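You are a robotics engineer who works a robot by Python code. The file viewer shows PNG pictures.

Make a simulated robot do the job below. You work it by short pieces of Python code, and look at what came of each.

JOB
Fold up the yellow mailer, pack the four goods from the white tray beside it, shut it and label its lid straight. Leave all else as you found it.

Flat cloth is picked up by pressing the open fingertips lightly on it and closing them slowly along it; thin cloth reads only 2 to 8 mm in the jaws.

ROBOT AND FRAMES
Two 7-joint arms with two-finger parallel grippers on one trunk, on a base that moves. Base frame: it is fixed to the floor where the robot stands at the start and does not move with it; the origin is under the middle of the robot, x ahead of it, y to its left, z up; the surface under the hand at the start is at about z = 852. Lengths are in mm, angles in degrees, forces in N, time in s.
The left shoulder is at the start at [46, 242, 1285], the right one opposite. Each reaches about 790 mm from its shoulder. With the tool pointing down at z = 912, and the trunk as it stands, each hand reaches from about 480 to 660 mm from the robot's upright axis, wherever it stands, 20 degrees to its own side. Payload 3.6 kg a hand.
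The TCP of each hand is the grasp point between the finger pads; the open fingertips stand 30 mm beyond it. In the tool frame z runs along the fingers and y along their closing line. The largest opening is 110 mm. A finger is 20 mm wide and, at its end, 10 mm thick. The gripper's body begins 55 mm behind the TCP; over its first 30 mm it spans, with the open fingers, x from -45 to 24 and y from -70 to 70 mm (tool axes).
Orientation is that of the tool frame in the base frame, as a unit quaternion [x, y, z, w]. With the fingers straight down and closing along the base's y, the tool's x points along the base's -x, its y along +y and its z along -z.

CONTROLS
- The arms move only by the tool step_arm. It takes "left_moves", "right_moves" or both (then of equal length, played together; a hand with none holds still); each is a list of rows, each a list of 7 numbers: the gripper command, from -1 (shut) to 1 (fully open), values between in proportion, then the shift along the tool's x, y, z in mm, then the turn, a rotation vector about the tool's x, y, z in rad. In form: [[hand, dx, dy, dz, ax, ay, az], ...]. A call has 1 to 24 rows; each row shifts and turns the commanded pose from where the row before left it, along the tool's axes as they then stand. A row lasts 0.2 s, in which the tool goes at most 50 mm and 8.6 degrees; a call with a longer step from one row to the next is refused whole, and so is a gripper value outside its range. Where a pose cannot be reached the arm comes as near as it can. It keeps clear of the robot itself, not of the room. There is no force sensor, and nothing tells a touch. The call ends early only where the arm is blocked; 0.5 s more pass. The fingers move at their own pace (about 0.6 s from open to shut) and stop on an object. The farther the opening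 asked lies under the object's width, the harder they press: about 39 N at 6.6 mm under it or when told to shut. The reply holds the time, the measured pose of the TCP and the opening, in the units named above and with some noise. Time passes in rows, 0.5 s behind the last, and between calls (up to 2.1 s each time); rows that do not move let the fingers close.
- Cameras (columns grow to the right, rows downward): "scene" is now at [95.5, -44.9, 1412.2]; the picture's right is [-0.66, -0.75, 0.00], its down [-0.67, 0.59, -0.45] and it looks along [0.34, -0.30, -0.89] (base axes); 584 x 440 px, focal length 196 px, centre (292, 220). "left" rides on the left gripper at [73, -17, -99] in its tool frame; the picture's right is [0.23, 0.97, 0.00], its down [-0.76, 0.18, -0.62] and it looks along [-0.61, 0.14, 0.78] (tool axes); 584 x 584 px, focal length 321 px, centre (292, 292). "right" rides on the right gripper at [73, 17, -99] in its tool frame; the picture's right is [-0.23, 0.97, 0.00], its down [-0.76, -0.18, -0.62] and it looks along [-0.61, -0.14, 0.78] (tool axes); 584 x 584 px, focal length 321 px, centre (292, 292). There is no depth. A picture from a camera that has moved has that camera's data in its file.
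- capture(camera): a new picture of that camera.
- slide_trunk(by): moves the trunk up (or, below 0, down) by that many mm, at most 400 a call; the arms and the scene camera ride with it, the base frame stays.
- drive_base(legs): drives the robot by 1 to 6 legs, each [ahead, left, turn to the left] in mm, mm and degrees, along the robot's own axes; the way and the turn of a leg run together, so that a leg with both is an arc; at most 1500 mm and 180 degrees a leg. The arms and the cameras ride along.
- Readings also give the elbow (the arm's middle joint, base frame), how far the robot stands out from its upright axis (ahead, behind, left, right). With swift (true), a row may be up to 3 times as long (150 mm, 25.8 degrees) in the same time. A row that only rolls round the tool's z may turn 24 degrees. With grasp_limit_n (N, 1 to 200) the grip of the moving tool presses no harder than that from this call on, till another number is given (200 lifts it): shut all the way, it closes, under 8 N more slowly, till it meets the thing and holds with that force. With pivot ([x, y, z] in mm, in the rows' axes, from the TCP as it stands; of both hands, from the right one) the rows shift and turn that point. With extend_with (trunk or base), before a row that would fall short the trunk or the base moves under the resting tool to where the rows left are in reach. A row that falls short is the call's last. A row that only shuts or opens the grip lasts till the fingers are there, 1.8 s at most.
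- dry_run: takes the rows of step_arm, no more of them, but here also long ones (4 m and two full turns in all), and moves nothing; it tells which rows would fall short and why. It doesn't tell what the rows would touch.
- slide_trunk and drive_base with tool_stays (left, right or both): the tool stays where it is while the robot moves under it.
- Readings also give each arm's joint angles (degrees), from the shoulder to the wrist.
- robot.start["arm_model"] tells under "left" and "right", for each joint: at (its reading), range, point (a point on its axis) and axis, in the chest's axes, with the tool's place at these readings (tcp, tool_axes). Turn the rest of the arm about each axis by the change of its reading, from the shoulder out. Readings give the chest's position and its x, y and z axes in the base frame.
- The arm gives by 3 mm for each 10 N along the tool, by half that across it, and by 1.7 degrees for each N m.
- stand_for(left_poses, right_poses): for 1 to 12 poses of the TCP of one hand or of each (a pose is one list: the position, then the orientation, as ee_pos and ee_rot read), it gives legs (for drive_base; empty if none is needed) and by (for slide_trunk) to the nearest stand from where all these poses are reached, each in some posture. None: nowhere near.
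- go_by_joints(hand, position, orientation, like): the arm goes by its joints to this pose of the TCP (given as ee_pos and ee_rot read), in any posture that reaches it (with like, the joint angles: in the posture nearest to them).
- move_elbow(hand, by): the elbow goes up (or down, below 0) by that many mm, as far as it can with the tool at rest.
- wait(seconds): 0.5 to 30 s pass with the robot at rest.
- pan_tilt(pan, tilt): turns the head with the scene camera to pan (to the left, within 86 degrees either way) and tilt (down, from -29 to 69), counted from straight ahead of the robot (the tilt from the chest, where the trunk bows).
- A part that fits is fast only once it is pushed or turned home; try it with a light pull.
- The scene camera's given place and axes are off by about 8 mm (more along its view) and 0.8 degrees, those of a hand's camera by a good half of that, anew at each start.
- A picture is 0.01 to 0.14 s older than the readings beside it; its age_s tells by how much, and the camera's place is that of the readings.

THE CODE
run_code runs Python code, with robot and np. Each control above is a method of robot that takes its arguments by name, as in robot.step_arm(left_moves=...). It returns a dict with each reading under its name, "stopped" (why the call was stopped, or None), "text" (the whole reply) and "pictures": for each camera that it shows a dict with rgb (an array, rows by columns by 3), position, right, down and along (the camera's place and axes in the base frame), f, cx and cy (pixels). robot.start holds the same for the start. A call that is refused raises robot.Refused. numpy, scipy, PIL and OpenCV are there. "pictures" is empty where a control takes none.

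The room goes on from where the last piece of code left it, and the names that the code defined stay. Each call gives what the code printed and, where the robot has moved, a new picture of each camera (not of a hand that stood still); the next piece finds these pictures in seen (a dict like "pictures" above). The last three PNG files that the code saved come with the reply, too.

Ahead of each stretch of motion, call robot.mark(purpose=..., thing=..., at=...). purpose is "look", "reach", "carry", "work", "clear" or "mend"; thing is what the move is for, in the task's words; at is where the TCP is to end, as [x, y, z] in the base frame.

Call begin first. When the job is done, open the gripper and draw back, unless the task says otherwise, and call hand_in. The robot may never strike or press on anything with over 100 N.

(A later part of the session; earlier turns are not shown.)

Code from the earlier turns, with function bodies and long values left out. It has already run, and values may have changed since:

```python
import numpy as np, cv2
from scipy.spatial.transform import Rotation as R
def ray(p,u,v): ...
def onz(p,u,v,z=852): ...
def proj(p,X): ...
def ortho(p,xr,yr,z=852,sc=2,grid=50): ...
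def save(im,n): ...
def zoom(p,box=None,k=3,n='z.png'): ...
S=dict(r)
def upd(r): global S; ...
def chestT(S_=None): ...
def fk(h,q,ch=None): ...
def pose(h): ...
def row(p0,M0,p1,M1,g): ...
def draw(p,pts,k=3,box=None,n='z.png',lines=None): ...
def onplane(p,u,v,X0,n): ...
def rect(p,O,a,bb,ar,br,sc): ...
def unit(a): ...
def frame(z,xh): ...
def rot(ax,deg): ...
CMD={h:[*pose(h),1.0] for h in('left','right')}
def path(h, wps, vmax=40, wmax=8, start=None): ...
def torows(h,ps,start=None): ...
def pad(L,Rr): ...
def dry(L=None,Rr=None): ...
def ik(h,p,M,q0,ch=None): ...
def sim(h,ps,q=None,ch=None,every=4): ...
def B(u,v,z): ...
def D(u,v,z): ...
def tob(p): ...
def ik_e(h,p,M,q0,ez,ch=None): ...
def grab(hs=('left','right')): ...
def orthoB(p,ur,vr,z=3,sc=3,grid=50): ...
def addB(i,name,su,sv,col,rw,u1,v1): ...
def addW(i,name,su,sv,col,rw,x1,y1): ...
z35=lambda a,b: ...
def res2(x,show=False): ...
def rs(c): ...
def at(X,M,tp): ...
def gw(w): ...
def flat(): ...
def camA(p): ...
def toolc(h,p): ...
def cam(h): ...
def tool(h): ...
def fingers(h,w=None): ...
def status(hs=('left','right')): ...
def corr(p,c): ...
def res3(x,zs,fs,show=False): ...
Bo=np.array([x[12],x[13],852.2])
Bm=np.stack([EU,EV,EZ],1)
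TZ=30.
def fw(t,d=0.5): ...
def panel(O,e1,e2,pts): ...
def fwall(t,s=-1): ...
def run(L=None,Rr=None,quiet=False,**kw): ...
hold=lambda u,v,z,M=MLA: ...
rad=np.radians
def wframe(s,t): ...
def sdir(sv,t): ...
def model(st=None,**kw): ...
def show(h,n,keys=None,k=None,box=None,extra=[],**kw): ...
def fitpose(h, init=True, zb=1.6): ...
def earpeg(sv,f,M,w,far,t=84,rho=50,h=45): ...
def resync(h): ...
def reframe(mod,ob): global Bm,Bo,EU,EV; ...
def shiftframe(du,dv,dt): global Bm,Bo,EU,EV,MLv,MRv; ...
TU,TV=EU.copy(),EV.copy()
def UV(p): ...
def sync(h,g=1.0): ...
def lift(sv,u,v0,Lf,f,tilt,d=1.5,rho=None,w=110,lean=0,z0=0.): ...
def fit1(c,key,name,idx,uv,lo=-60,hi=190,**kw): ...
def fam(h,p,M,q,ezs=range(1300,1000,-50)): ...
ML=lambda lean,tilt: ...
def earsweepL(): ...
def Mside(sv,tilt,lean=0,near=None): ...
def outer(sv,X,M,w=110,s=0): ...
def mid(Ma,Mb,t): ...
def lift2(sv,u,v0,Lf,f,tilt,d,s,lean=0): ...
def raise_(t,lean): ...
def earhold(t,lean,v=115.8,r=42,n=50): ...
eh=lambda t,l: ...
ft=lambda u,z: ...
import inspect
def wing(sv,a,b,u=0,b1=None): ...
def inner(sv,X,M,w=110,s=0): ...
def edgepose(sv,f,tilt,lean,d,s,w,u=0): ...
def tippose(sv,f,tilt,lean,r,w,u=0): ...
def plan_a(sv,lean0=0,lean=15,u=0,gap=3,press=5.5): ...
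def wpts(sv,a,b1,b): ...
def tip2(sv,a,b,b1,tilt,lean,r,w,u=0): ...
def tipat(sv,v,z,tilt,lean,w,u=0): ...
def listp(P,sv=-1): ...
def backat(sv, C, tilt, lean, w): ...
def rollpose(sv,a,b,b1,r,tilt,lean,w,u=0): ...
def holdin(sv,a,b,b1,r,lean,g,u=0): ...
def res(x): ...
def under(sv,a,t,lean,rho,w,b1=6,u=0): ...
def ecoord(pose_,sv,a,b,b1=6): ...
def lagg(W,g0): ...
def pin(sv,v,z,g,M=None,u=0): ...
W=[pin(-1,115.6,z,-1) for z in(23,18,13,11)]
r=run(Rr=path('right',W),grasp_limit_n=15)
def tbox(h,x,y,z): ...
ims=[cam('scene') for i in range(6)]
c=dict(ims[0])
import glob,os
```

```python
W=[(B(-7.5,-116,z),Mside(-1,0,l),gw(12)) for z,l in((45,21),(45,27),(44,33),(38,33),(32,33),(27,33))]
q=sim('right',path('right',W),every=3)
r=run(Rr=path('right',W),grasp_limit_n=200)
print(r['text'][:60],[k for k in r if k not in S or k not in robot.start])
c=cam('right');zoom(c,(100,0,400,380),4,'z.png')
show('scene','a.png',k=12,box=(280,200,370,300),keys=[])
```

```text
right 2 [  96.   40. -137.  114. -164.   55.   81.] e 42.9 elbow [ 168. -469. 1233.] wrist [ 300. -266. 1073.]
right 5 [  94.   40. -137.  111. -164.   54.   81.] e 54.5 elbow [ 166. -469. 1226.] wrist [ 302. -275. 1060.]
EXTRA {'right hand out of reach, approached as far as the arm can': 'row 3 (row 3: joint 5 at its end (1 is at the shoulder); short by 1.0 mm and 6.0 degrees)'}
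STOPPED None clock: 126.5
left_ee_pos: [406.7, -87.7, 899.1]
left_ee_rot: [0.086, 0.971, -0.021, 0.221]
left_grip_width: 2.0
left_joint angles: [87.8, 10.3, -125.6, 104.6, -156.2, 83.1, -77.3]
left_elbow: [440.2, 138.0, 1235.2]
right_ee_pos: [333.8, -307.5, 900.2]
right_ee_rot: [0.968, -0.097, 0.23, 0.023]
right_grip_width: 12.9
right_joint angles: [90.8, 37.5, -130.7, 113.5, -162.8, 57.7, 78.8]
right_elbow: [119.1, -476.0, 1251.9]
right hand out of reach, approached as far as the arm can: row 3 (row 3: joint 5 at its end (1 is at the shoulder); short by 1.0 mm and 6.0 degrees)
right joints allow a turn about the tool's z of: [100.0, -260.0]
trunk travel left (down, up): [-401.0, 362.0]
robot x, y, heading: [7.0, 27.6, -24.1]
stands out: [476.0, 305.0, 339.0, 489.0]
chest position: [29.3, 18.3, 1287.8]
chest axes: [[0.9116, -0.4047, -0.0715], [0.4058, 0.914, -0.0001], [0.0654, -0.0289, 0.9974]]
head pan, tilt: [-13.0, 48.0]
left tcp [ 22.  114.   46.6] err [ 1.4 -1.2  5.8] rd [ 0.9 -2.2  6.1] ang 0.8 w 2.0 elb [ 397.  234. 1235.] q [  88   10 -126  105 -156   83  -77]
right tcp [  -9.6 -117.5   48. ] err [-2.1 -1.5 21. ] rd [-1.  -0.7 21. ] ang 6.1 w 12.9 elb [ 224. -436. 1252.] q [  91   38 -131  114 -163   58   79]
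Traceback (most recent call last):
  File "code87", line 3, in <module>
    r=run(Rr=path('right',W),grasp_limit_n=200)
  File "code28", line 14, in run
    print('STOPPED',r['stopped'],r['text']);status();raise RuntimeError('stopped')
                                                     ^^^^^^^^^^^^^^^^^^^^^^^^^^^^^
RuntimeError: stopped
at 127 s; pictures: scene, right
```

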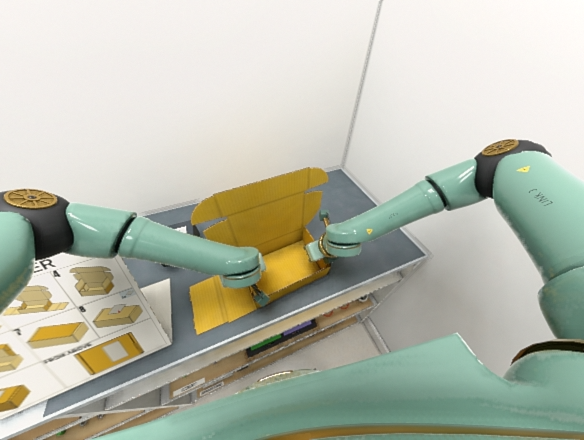

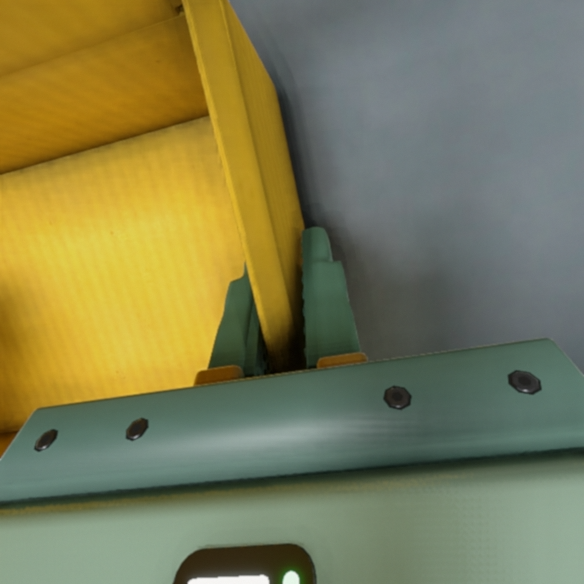

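```python
print(robot.dry_run(right_moves=[[gw(12),0,0,0,0,0,0]])['text'])
c0,C0=chestT()
tp,tM=B(-7.5,-116,30),Mside(-1,0,33)
for nm,d in (('none',D(0,0,0)),('back50',D(-50,0,0)),('back90',D(-90,0,0)),('up100',D(0,0,100)),('down100',D(0,0,-100)),('left60',D(0,60,0)),('right60',D(0,-60,0)),('back70 left60',D(-70,60,0))):
    ch=(c0+d,C0);out=[]
    for ez in(1250,1200,1150,1100):
        q_,e,pts=ik_e('right',tp,tM,S['right_joint angles'],ez+d[2],ch);out.append((q_.round(0).astype(int).tolist(),round(e,1),UV(pts[3]).astype(int).tolist()))
    print(nm);[print('   ',o) for o in out]
```

```text
every row is in reach
none
    ([88, 37, -130, 110, -164, 55, 79], np.float64(20.3), [222, -431, 1241])
    ([87, 38, -129, 110, -164, 55, 78], np.float64(20.3), [218, -434, 1237])
    ([86, 38, -127, 110, -164, 55, 76], np.float64(20.3), [215, -436, 1233])
    ([85, 39, -126, 110, -164, 56, 75], np.float64(20.4), [212, -438, 1229])
back50
    ([88, 32, -131, 101, -164, 50, 83], np.float64(5.1), [190, -412, 1240])
    ([86, 33, -127, 101, -164, 52, 79], np.float64(5.1), [183, -418, 1231])
    ([84, 35, -123, 101, -164, 53, 75], np.float64(5.3), [177, -423, 1222])
    ([81, 36, -120, 101, -164, 54, 72], np.float64(5.7), [171, -426, 1213])
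back90
    ([91, 25, -135, 93, -159, 43, 87], np.float64(0.0), [171, -387, 1250])
    ([78, 33, -115, 93, -160, 53, 66], np.float64(0.0), [139, -414, 1200])
    ([66, 36, -97, 93, -164, 60, 51], np.float64(0.1), [110, -421, 1156])
    ([65, 36, -95, 93, -164, 60, 49], np.float64(0.7), [108, -420, 1153])
up100
    ([68, 34, -120, 90, -164, 45, 72], np.float64(30.5), [206, -410, 1255])
    ([67, 34, -118, 90, -164, 45, 71], np.float64(30.5), [202, -412, 1251])
    ([66, 35, -116, 90, -164, 46, 69], np.float64(30.5), [199, -413, 1248])
    ([65, 35, -115, 90, -164, 46, 68], np.float64(30.5), [195, -415, 1245])
down100
    ([96, 45, -123, 125, -164, 67, 71], np.float64(1.3), [193, -462, 1180])
    ([93, 47, -119, 125, -164, 70, 67], np.float64(2.2), [186, -466, 1166])
    ([90, 48, -115, 125, -164, 71, 64], np.float64(3.0), [181, -469, 1157])
    ([87, 49, -112, 125, -164, 72, 62], np.float64(3.7), [177, -471, 1149])
left60
    ([70, 53, -107, 109, -164, 53, 57], np.float64(11.9), [137, -421, 1194])
    ([68, 54, -104, 109, -164, 54, 55], np.float64(11.8), [132, -421, 1188])
    ([65, 54, -101, 109, -164, 55, 52], np.float64(11.8), [127, -421, 1182])
    ([63, 54, -97, 109, -164, 55, 50], np.float64(11.9), [122, -421, 1176])
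right60
    ([99, 13, -146, 110, -164, 55, 108], np.float64(18.9), [294, -385, 1288])
    ([98, 13, -146, 110, -164, 55, 107], np.float64(18.9), [293, -389, 1286])
    ([98, 14, -145, 110, -164, 56, 105], np.float64(18.9), [292, -392, 1284])
    ([97, 15, -144, 110, -164, 56, 104], np.float64(19.0), [290, -396, 1281])
back70 left60
    ([91, 36, -134, 96, -161, 39, 83], np.float64(0.0), [153, -372, 1250])
    ([76, 43, -112, 96, -159, 48, 60], np.float64(0.0), [116, -393, 1200])
    ([59, 45, -88, 96, -162, 57, 42], np.float64(0.0), [82, -394, 1150])
    ([50, 44, -75, 96, -164, 61, 32], np.float64(0.3), [65, -387, 1123])
at 127 s; pictures: scene
```

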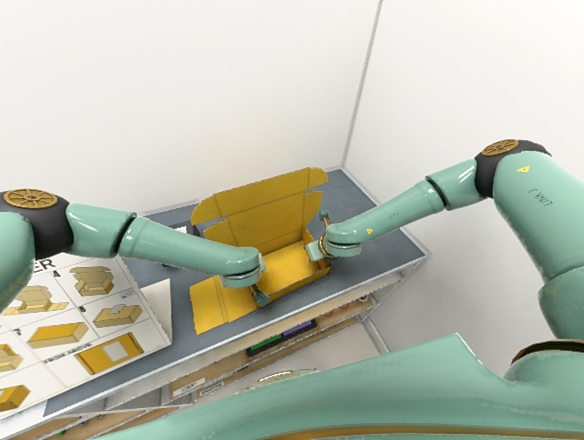

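```python
def holdpose(sv,a,b,b1,r,lean,g,u=0): return holdin(sv,a,b,b1,r,lean,g,u)
tests={'edge0':edgepose(1,0,0,0,0,1,96),'edge0 l15':edgepose(1,0,0,15,0,1,96),'piv':edgepose(1,18,-14,0,0,1,89),'piv15':edgepose(1,18,-14,15,0,1,89),'up':under(1,88,52,15,66,88),'up0':under(1,88,52,0,66,88),'pin0':pin(1,116,30,-1,Mside(1,0,0)),'pin15':pin(1,116,30,-1),'press':(B(-7.5,116,30),Mside(1,0,33),0),'press20':(B(20,116,30),Mside(1,0,33),0),'hold':CMD['left']}
for nm,d in (('back90',D(-90,0,0)),('back100 right30',D(-100,-30,0)),('back70 down60',D(-70,0,-60))):
    ch=(c0+d,C0);print(nm)
    for k,(p,M,g) in tests.items():
        q=sim_q=np.array(S['left_joint angles'])
        for t in np.linspace(0,1,6)[1:]:
            q,e,pts=ik('left',CMD['left'][0]*(1-t)+p*t,mid(CMD['left'][1],M,t),q,(c0+d*t,C0))
        print('  ',k,q.round(0),round(e,1),tob(pts[3]).round(0),tob(pts[5]).round(0))
print(tob(np.array([0,0,852.])+323*TU+230*TV),tob(np.array([0,0,1120.])+480*TU+230*TV))
```

```text
back90
   edge0 [  87.   31. -122.   90. -115.   65. -121.] 0.0 [-84. 448. 386.] [  0. 227. 219.]
   edge0 l15 [  89.   31. -127.  102. -141.   64.  -96.] 0.0 [-85. 452. 391.] [-57. 227. 212.]
   piv [  90.   21. -125.   85. -116.   79. -123.] 0.0 [-75. 396. 397.] [  0. 176. 225.]
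   piv15 [  92.   21. -130.   97. -136.   78. -102.] 0.0 [-74. 398. 405.] [-57. 178. 218.]
   up [  77.   45. -107.  108. -149.   19.  -68.] 0.1 [-119.  521.  354.] [-57. 265. 233.]
   up0 [  76.   43. -102.   96.  -71.   27. -149.] 0.1 [-114.  511.  353.] [  0. 271. 237.]
   pin0 [  87.   15. -115.   79. -113.   74. -122.] 0.0 [-77. 361. 383.] [  0. 116. 250.]
   pin15 [  89.   15. -119.   91. -134.   72.  -99.] 0.0 [-76. 364. 391.] [-57. 116. 243.]
   press [  86.   10. -128.   94. -161.   78.  -79.] 0.0 [-81. 339. 372.] [-111.  116.  189.]
   press20 [  85.   11. -127.   89. -158.   74.  -82.] 0.0 [-81. 342. 370.] [-83. 116. 189.]
   hold [  86.   13. -122.   88. -146.   72.  -91.] 0.0 [-79. 351. 378.] [-60. 114. 213.]
back100 right30
   edge0 [  88.   34. -123.   90. -113.   63. -125.] 0.1 [-99. 438. 392.] [  0. 227. 219.]
   edge0 l15 [  90.   35. -128.  102. -140.   61.  -98.] 0.0 [-101.  445.  397.] [-57. 227. 212.]
   piv [  91.   25. -127.   86. -116.   77. -125.] 0.0 [-87. 388. 402.] [  0. 176. 225.]
   piv15 [  93.   25. -131.   98. -137.   75. -104.] 0.0 [-87. 392. 410.] [-57. 178. 218.]
   up [  80.   49. -111.  107. -143.   14.  -72.] 0.0 [-135.  508.  370.] [-57. 265. 233.]
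   up0 [  75.   47. -100.   95.  -66.   30. -158.] 0.1 [-134.  500.  354.] [  0. 271. 237.]
   pin0 [  88.   19. -116.   81. -112.   72. -123.] 0.1 [-86. 355. 389.] [  0. 116. 250.]
   pin15 [  90.   20. -120.   94. -134.   70. -100.] 0.0 [-85. 360. 396.] [-57. 116. 243.]
   press [  87.   15. -129.   97. -163.   76.  -78.] 0.0 [-88. 336. 376.] [-111.  116.  189.]
   press20 [  86.   15. -128.   92. -160.   72.  -82.] 0.0 [-88. 338. 375.] [-83. 116. 189.]
   hold [  87.   17. -124.   90. -147.   69.  -91.] 0.0 [-87. 347. 383.] [-60. 114. 213.]
back70 down60
   edge0 [  95.   35. -121.  102. -115.   71. -118.] 0.0 [-66. 468. 365.] [  0. 227. 219.]
   edge0 l15 [  97.   34. -126.  113. -139.   71.  -96.] 0.0 [-66. 469. 371.] [-57. 227. 212.]
   piv [  98.   24. -124.   97. -116.   85. -120.] 0.0 [-55. 414. 380.] [  0. 176. 225.]
   piv15 [ 100.   24. -128.  108. -134.   84. -102.] 0.0 [-55. 411. 389.] [-57. 178. 218.]
   up [  83.   49. -105.  118. -147.   28.  -70.] 0.0 [-101.  537.  324.] [-57. 265. 233.]
   up0 [  85.   47. -104.  107.  -81.   28. -133.] 0.0 [-95. 528. 331.] [  0. 271. 237.]
   pin0 [  94.   18. -113.   90. -113.   79. -118.] 0.0 [-53. 377. 363.] [  0. 116. 250.]
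   pin15 [  96.   17. -117.  101. -132.   79.  -98.] 0.0 [-52. 375. 372.] [-57. 116. 243.]
   press [  94.   11. -126.  106. -158.   85.  -79.] 0.2 [-54. 345. 358.] [-111.  116.  189.]
   press20 [  94.   13. -125.  101. -156.   81.  -82.] 0.0 [-54. 351. 356.] [-83. 116. 189.]
   hold [  94.   15. -121.   99. -144.   78.  -90.] 0.0 [-53. 362. 362.] [-60. 114. 213.]
[-62.86135917 339.38506046  -0.2       ] [ 94.02204743 333.33553696 267.8       ]
at 127 s; pictures: none, as the robot has not moved
```

```python
def legto(d,turn=0):
    h=rad(S['robot x, y, heading'][2]);return [float(d[0]*np.cos(h)+d[1]*np.sin(h)),float(-d[0]*np.sin(h)+d[1]*np.cos(h)),float(turn)]
leg=legto(D(-90,0,0));print(leg)
pl0,pr0=tool('left'),tool('right')
robot.mark(purpose='work',thing='right side wall of the mailer',at=B(-7.5,-116,41).tolist())
r=upd(robot.drive_base(legs=[leg],tool_stays='both'));print(r['stopped'],r['text'][-600:])
for h,p0 in(('left',pl0),('right',pr0)):
    p,M=tool(h);print(h,tob(p0[0]).round(1),tob(p).round(1),tob(pose(h)[0]).round(1),np.degrees(R.from_matrix(Bm.T@M@p0[1].T@Bm).as_rotvec()).round(1))
status()
c=cam('right');zoom(c,(100,0,400,380),3,'z.png')
show('scene','a.png',bR=180,aR=90,box=(170,130,420,330))
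```

```text
[-87.63084826620411, -20.51424949018373, 0.0]
None 
left_joint angles: [87.7, 12.7, -122.7, 88.8, -146.2, 72.1, -90.4]
left_elbow: [355.6, 161.2, 1232.2]
right_ee_pos: [333.0, -308.2, 899.7]
right_ee_rot: [0.968, -0.095, 0.23, 0.023]
right_grip_width: 12.5
right_joint angles: [91.5, 27.9, -128.1, 93.3, -142.7, 47.1, 67.9]
right_elbow: [71.9, -425.1, 1254.4]
trunk travel left (down, up): [-400.0, 364.0]
robot x, y, heading: [-84.5, 47.9, -24.1]
stands out: [564.0, 327.0, 359.0, 445.0]
chest position: [-59.8, 35.2, 1286.4]
chest axes: [[0.9112, -0.4056, -0.0725], [0.4066, 0.9136, -0.0001], [0.0663, -0.0293, 0.9974]]
head pan, tilt: [-13.0, 48.0]
left [ 22.  114.   46.6] [ 22.  113.9  46.6] [ 21.5 112.9  46.9] [0.  0.1 0.1]
right [  -9.6 -117.5   48. ] [  -9.8 -115.4   48.1] [  -9.1 -117.5   47.5] [-0.1  0.3 -0. ]
left tcp [ 22.  113.9  46.6] err [ 1.4 -1.3  5.8] rd [ 0.9 -2.3  6.1] ang 0.7 w 2.0 elb [ 310.  238. 1232.] q [  88   13 -123   89 -146   72  -90]
right tcp [  -9.8 -115.4   48.1] err [-2.3  0.6 21.1] rd [-1.6 -1.5 20.5] ang 6.5 w 12.5 elb [ 167. -398. 1254.] q [  92   28 -128   93 -143   47   68]
at 129 s; pictures: scene, z.png, a.png
```

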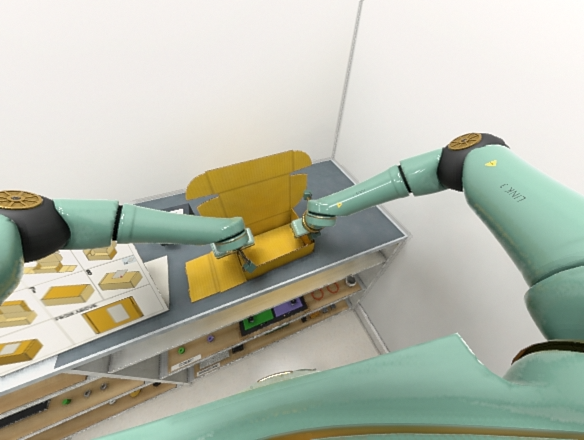

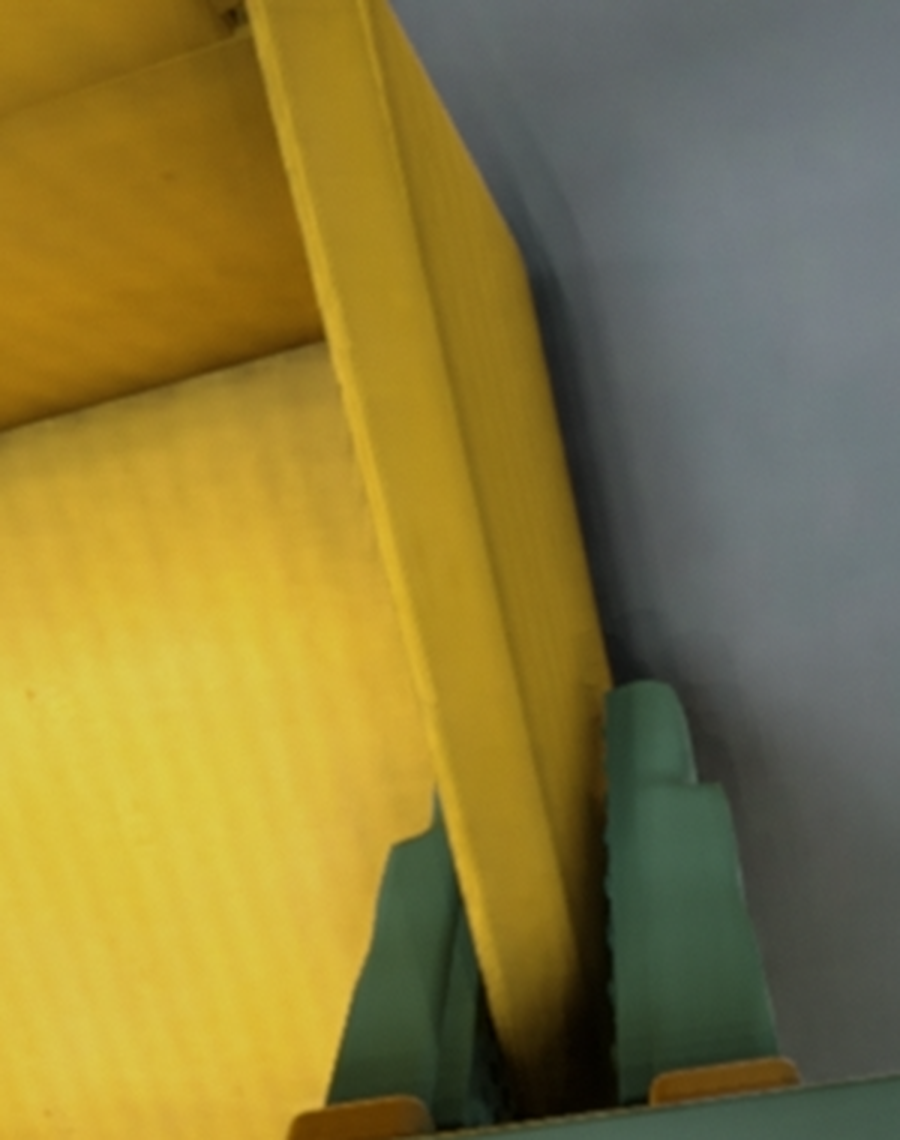

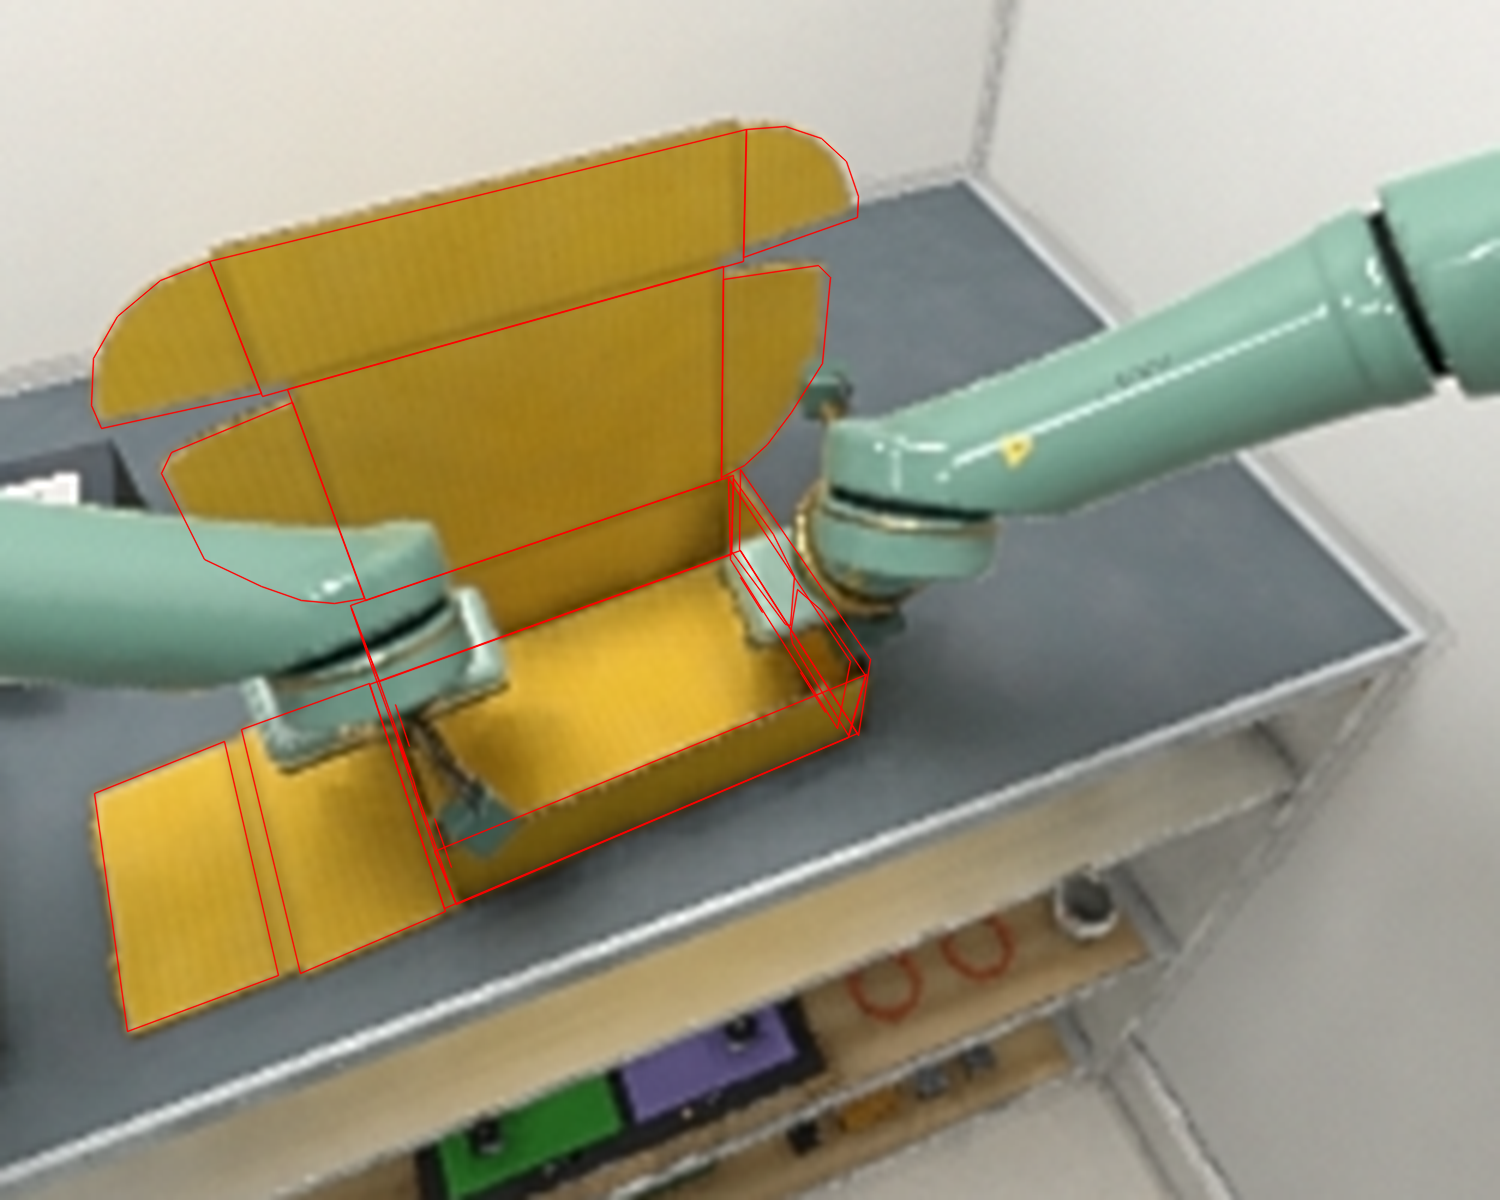

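```python
p,M=tool('right');CMD['right']=[B(-8.6,-116.4,46.5),M,gw(12)]
W=[(B(-7.5,-116,z),Mside(-1,0,l),gw(12)) for z,l in((45,33),(39,33),(33,33),(28,33))]
P=path('right',W)
if dry(Rr=P):
    r=run(Rr=P)
    print([k for k in r if k not in robot.start])
    c=cam('right');zoom(c,(100,0,400,380),3,'z.png')
    show('scene','a.png',k=14,box=(270,190,340,270),keys=[])
```

```text
dry 4 every row is in reach
right tcp [  -9.9 -116.4   44.4] err [-2.4 -0.4 16.4] rd [-2.1 -1.9 16.4] ang 2.2 w 13.8 elb [ 159. -404. 1242.] q [  89   29 -127   95 -153   49   74]
["right joints allow a turn about the tool's z of"]
at 130 s; pictures: scene, right, z.png, a.png
```

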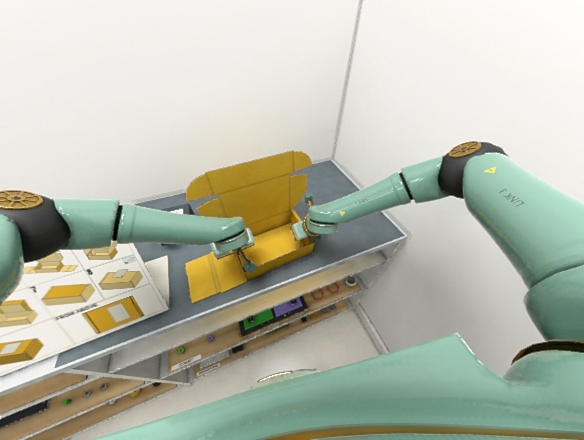

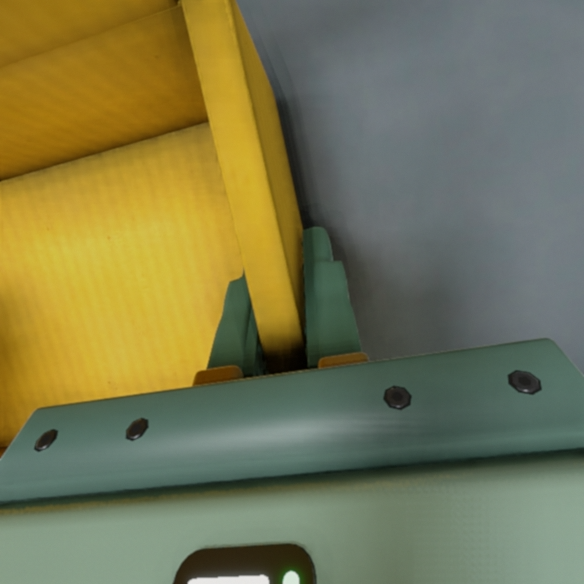

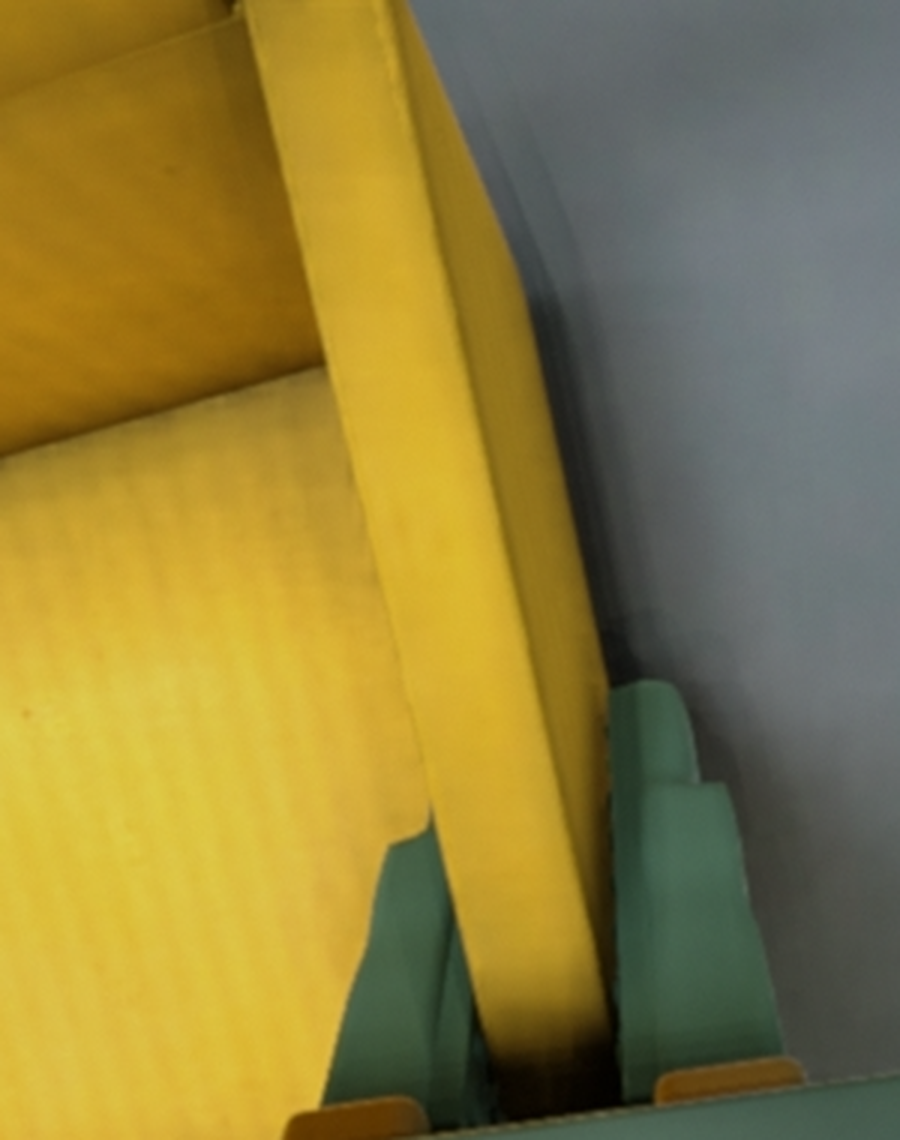

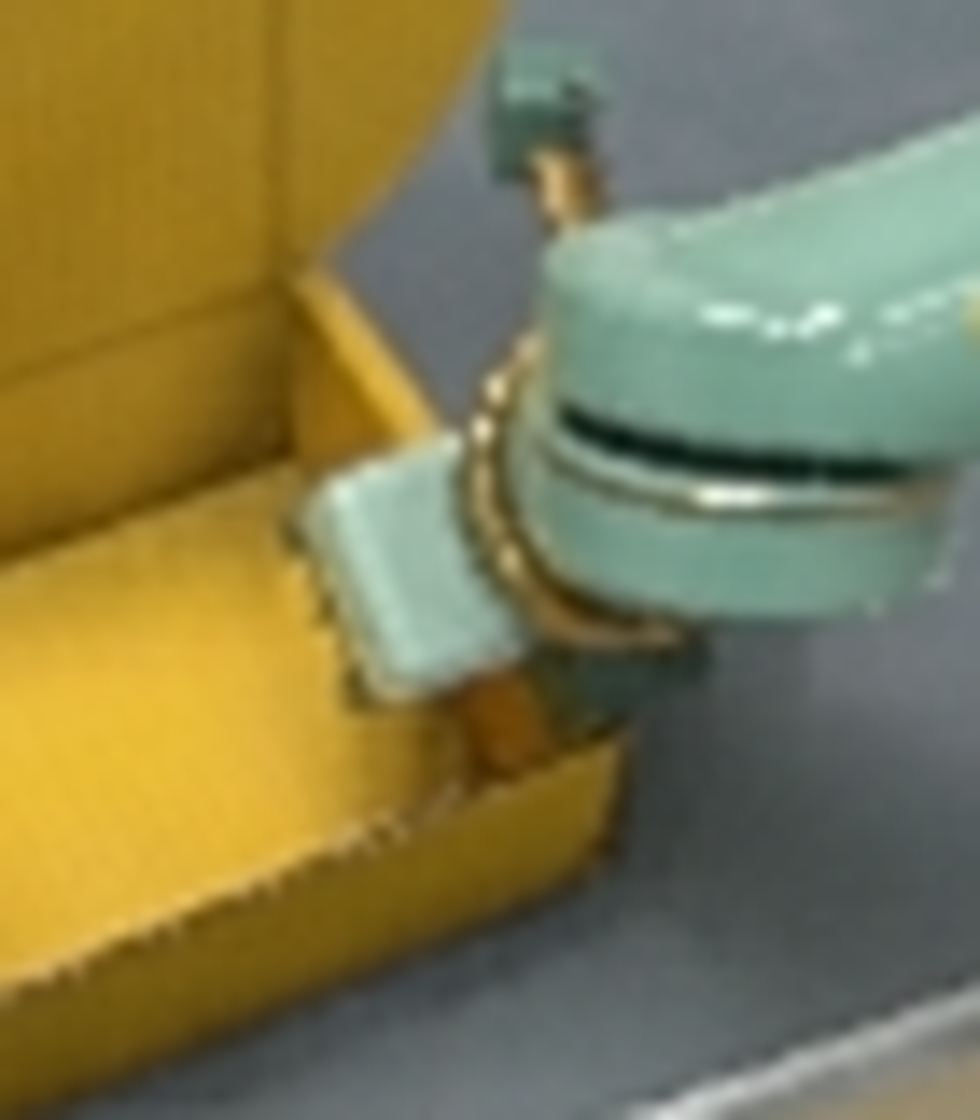

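```python
c=cam('right')
edges=[[B(u,v,76.3) for u in(-73.5,73.5)] for v in(-122.6,-110)]+[[B(75,v,z) for v in(-60,-107)] for z in(2.7,75)]+[[B(u,-122.6,0) for u in(-73.5,77.7)]]
draw(c,[],k=3.5,box=(60,0,400,380),n='z.png',lines=edges)
for nm,px in (('inner edge',[(181.5,3),(208,122),(243,270)]),('outer edge',[(230,0),(256,130),(290,300)])):
    for z in(76.3,79,81): print(nm,z,[tob(onz(c,p_,Bo[2]+z)).round(1).tolist() for p_ in px])
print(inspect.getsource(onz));status(['right'])
```

```text
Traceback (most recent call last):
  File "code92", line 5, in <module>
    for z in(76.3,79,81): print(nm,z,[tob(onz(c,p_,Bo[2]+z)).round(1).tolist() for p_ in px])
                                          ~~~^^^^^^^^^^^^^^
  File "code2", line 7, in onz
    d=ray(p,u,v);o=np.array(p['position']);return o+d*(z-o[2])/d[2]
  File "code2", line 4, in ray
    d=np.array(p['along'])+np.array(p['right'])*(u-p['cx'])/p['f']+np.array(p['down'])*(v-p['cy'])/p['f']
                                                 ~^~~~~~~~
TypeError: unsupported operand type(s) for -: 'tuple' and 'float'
at 130 s; pictures: z.png
```

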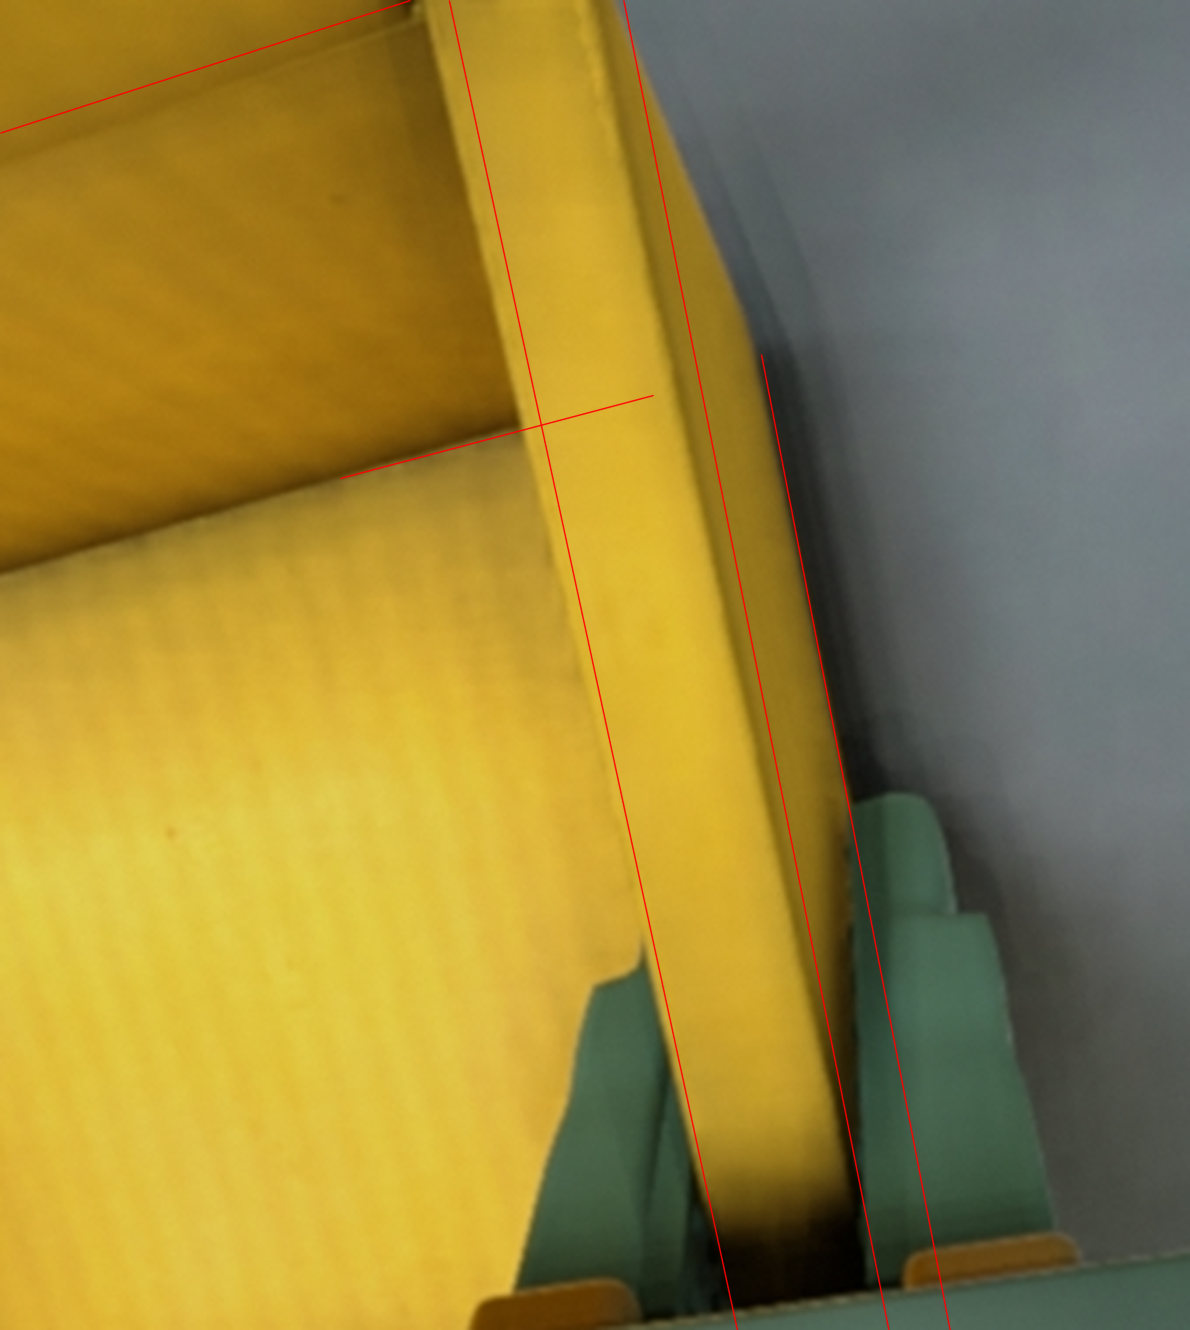

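```python
M33=Mside(-1,0,33)
W=[(B(-7.5,-116,28),M33,-1)]*2+[(B(-7.5,-116,29),M33,gw(30))]*2+[(B(-7.5,-116,42),M33,gw(30)),(B(-7.5,-116,54),Mside(-1,0,27),gw(30))]
r=run(Rr=path('right',W))
print([k for k in r if k not in robot.start])
c=cam('right');zoom(c,(100,0,400,380),3,'z.png')
show('scene','a.png',k=14,box=(270,190,340,270),keys=[])
```

```text
right tcp [  -7.  -117.1   55.3] err [ 0.5 -1.1  1.3] rd [-0.1 -0.6  2.4] ang 0.1 w 30.2 elb [ 167. -399. 1260.] q [  93   28 -128   94 -143   47   68]
["right joints allow a turn about the tool's z of"]
at 132 s; pictures: scene, right, z.png, a.png
```

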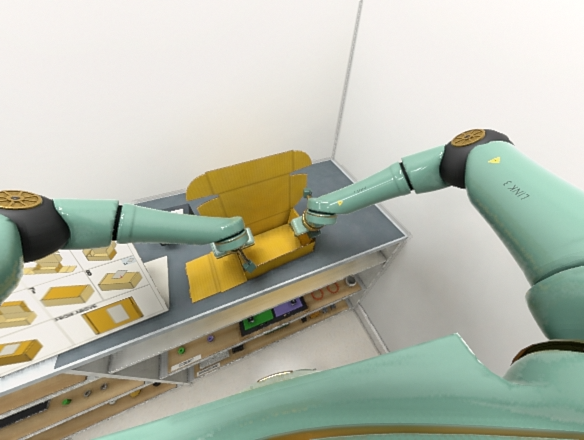

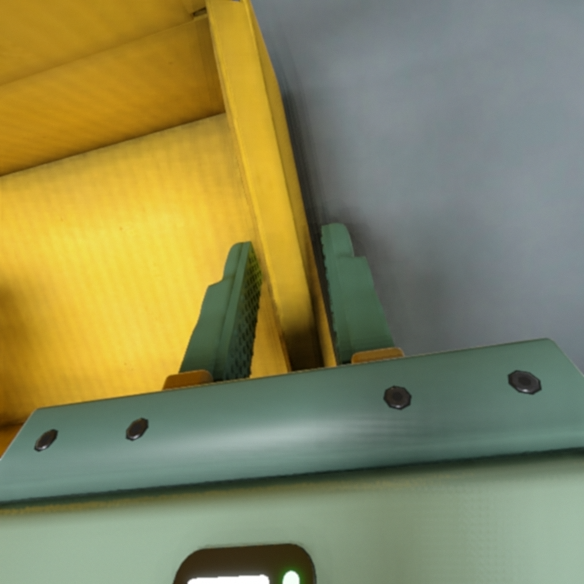

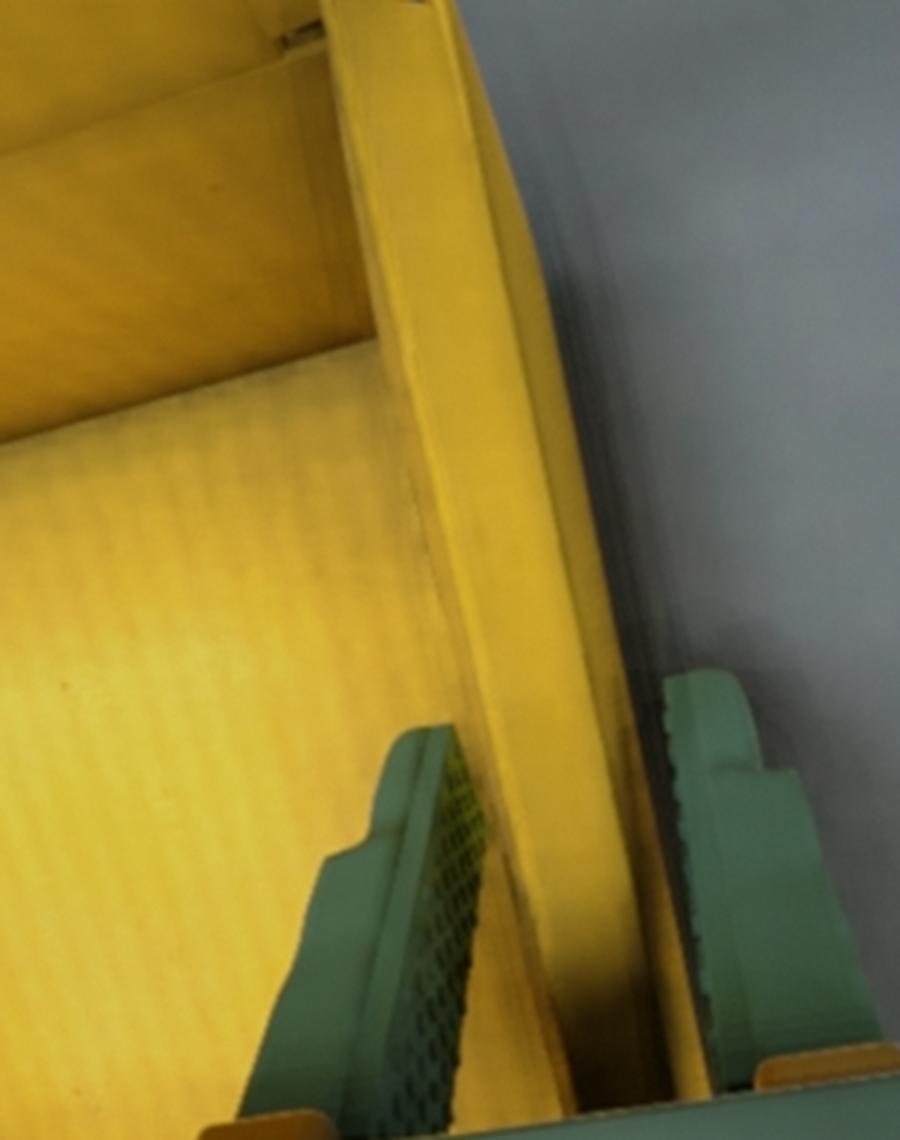

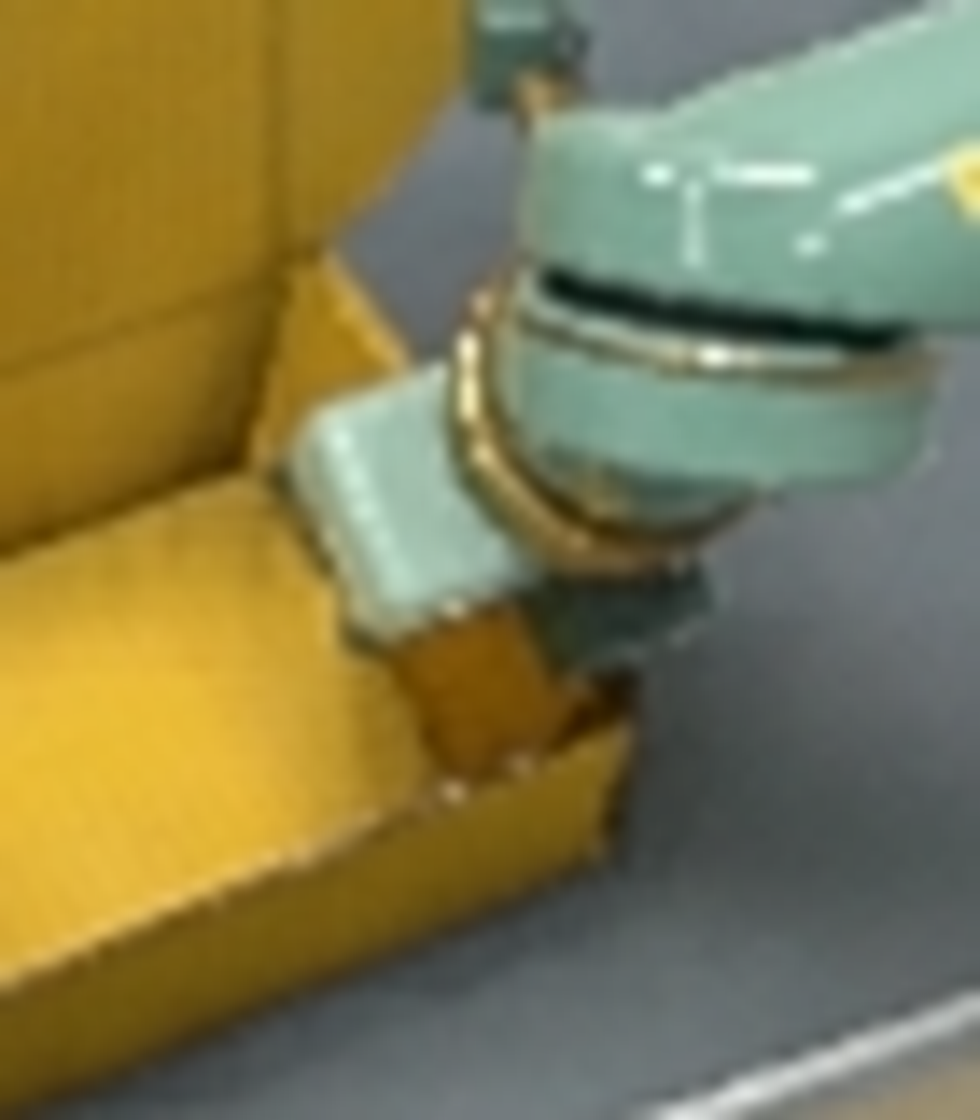

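```python
sync('right',0.7)
Mp=Mside(-1,-3,33)
W=[(B(-6,-118,53),Mside(-1,-2,31),gw(14)),(B(-6,-119,50),Mp,gw(14)),(B(-6,-119,48),Mp,gw(14))]+[(B(-6,-119,z),Mp,gw(14)) for z in(41,34,28)]
P=path('right',W)
robot.mark(purpose='work',thing='right inner wall of the mailer',at=B(-6,-119,42).tolist())
if dry(Rr=P):
    r=run(Rr=P)
    print([k for k in r if k not in robot.start])
    c=cam('right');zoom(c,(100,0,400,380),3,'z.png')
    show('scene','a.png',k=14,box=(270,190,340,270),keys=[]);status(['left'])
```

```text
dry 6 every row is in reach
right tcp [  -7.9 -118.8   43.1] err [-1.9  0.2 15.1] rd [-2.6  0.5 14.6] ang 2.4 w 14.4 elb [ 164. -397. 1242.] q [  90   28 -128   94 -153   50   72]
["right joints allow a turn about the tool's z of"]
left tcp [ 20.2 116.2  45.5] err [-0.4  1.   4.7] rd [ 0.5 -0.2  5.6] ang 0.5 w 2.0 elb [ 309.  239. 1229.] q [  88   13 -123   88 -146   72  -91]
at 134 s; pictures: scene, right, z.png, a.png
```

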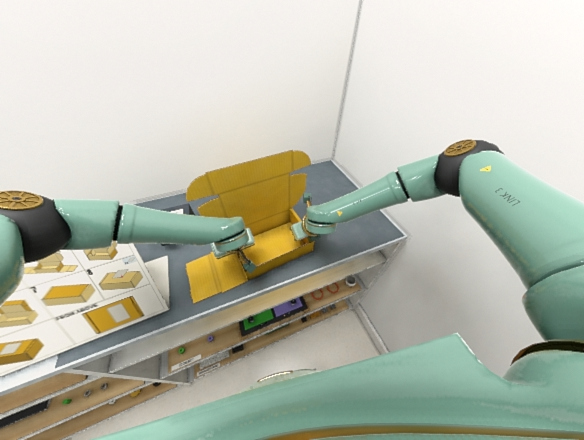

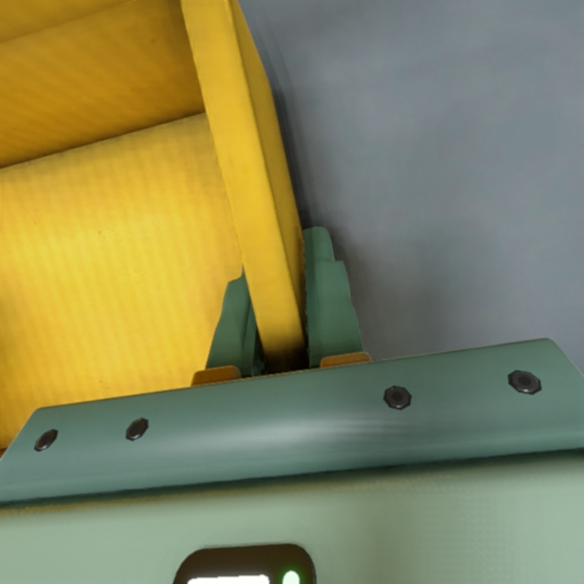

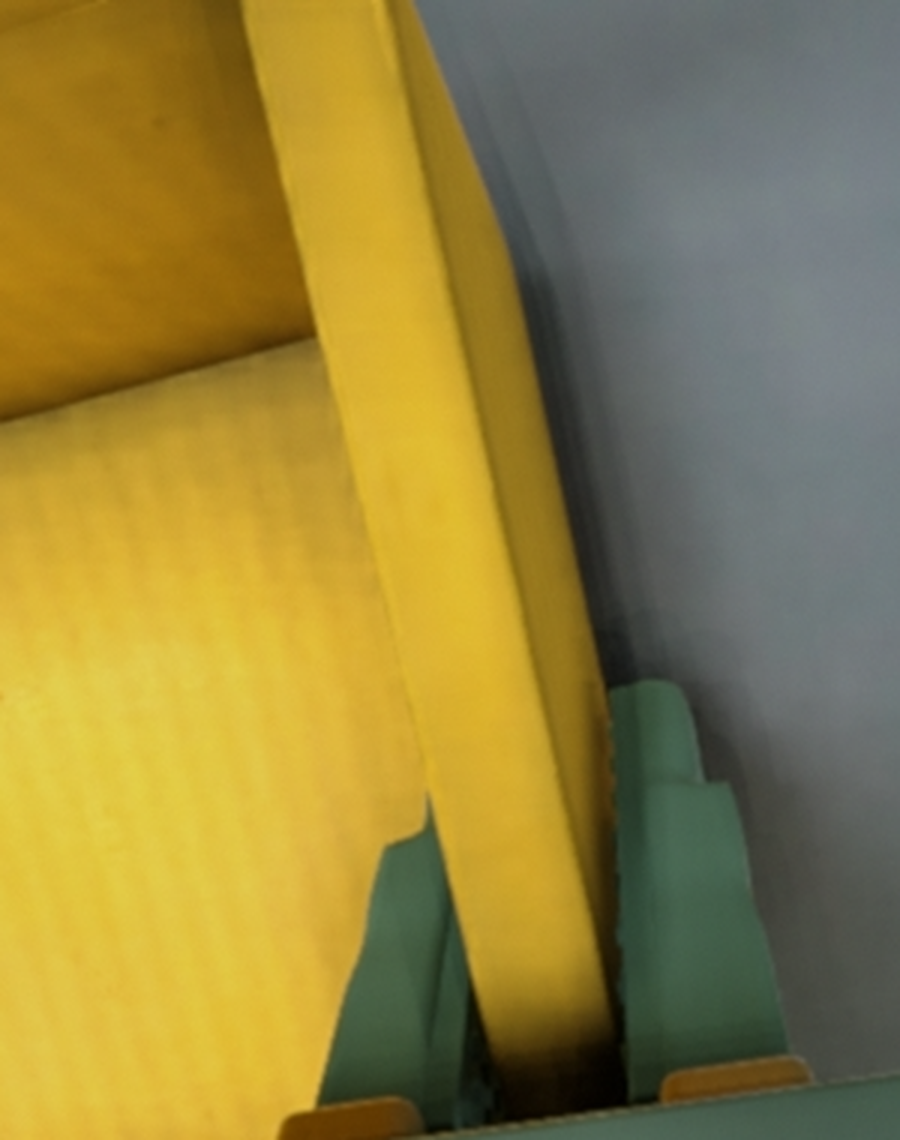

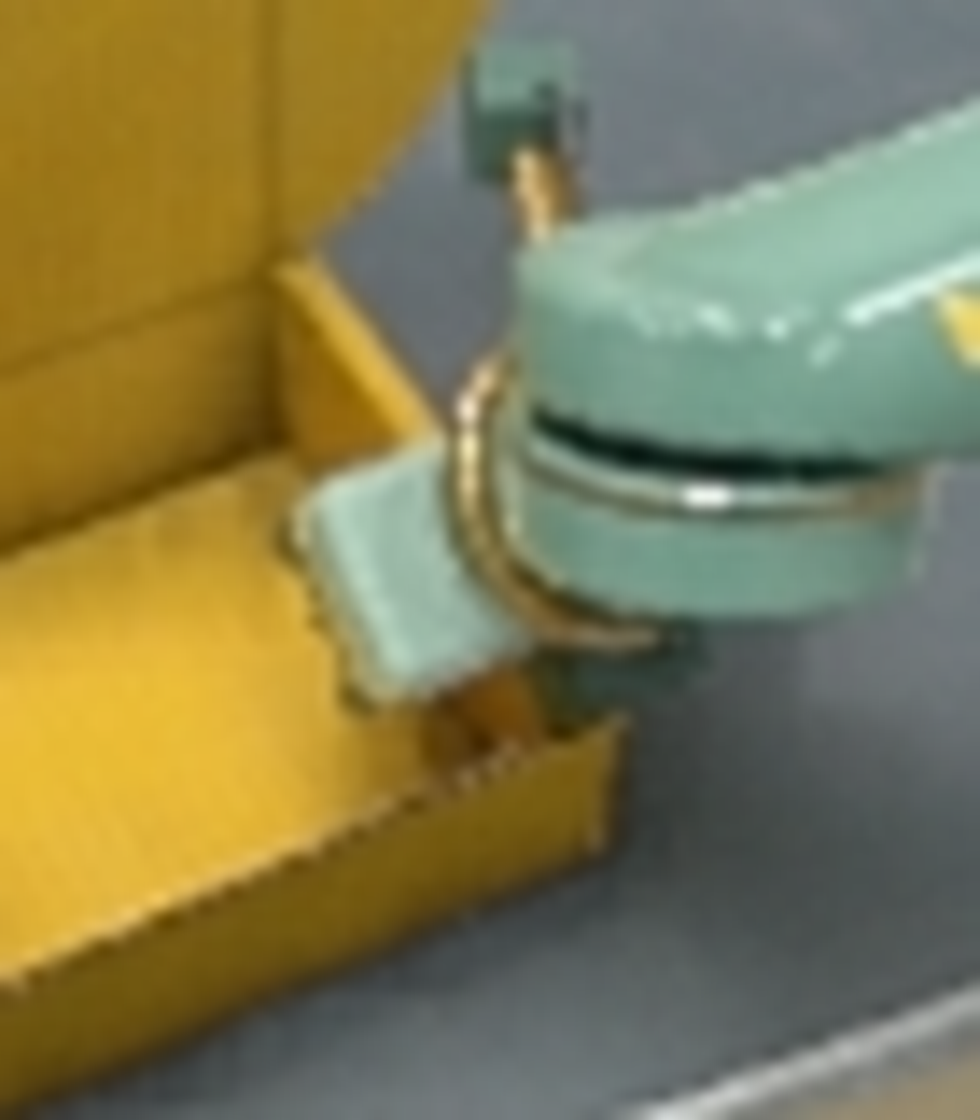

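```python
c=cam('right')
edges=[[B(u,v,76.3) for u in(-73.5,73.5)] for v in(-122.6,-110)]+[[B(75,v,z) for v in(-40,-107)] for z in(2.7,75)]+[[B(u,-122.6,0) for u in(-73.5,77.7)]]
draw(c,[],k=3.5,box=(0,0,400,380),n='z.png',lines=edges+fingers('right'))
save(orthoB(c,(-20,100),(-150,0),z=1.5,sc=8,grid=10),'o.png')
show('left','c.png',box=(0,0,584,420),k=2.5)
print([[tob(x).round(1).tolist() for x in f] for f in fingers('right')])
```

```text
[[[0.1, -111.3, 47.5], [15.3, -112.4, 21.7], [-0.7, -112.9, 12.2], [-15.9, -111.9, 38.0]], [[0.2, -125.7, 48.2], [15.5, -126.8, 22.4], [-0.6, -127.3, 12.9], [-15.8, -126.3, 38.7]]]
at 134 s; pictures: z.png, o.png, c.png
```

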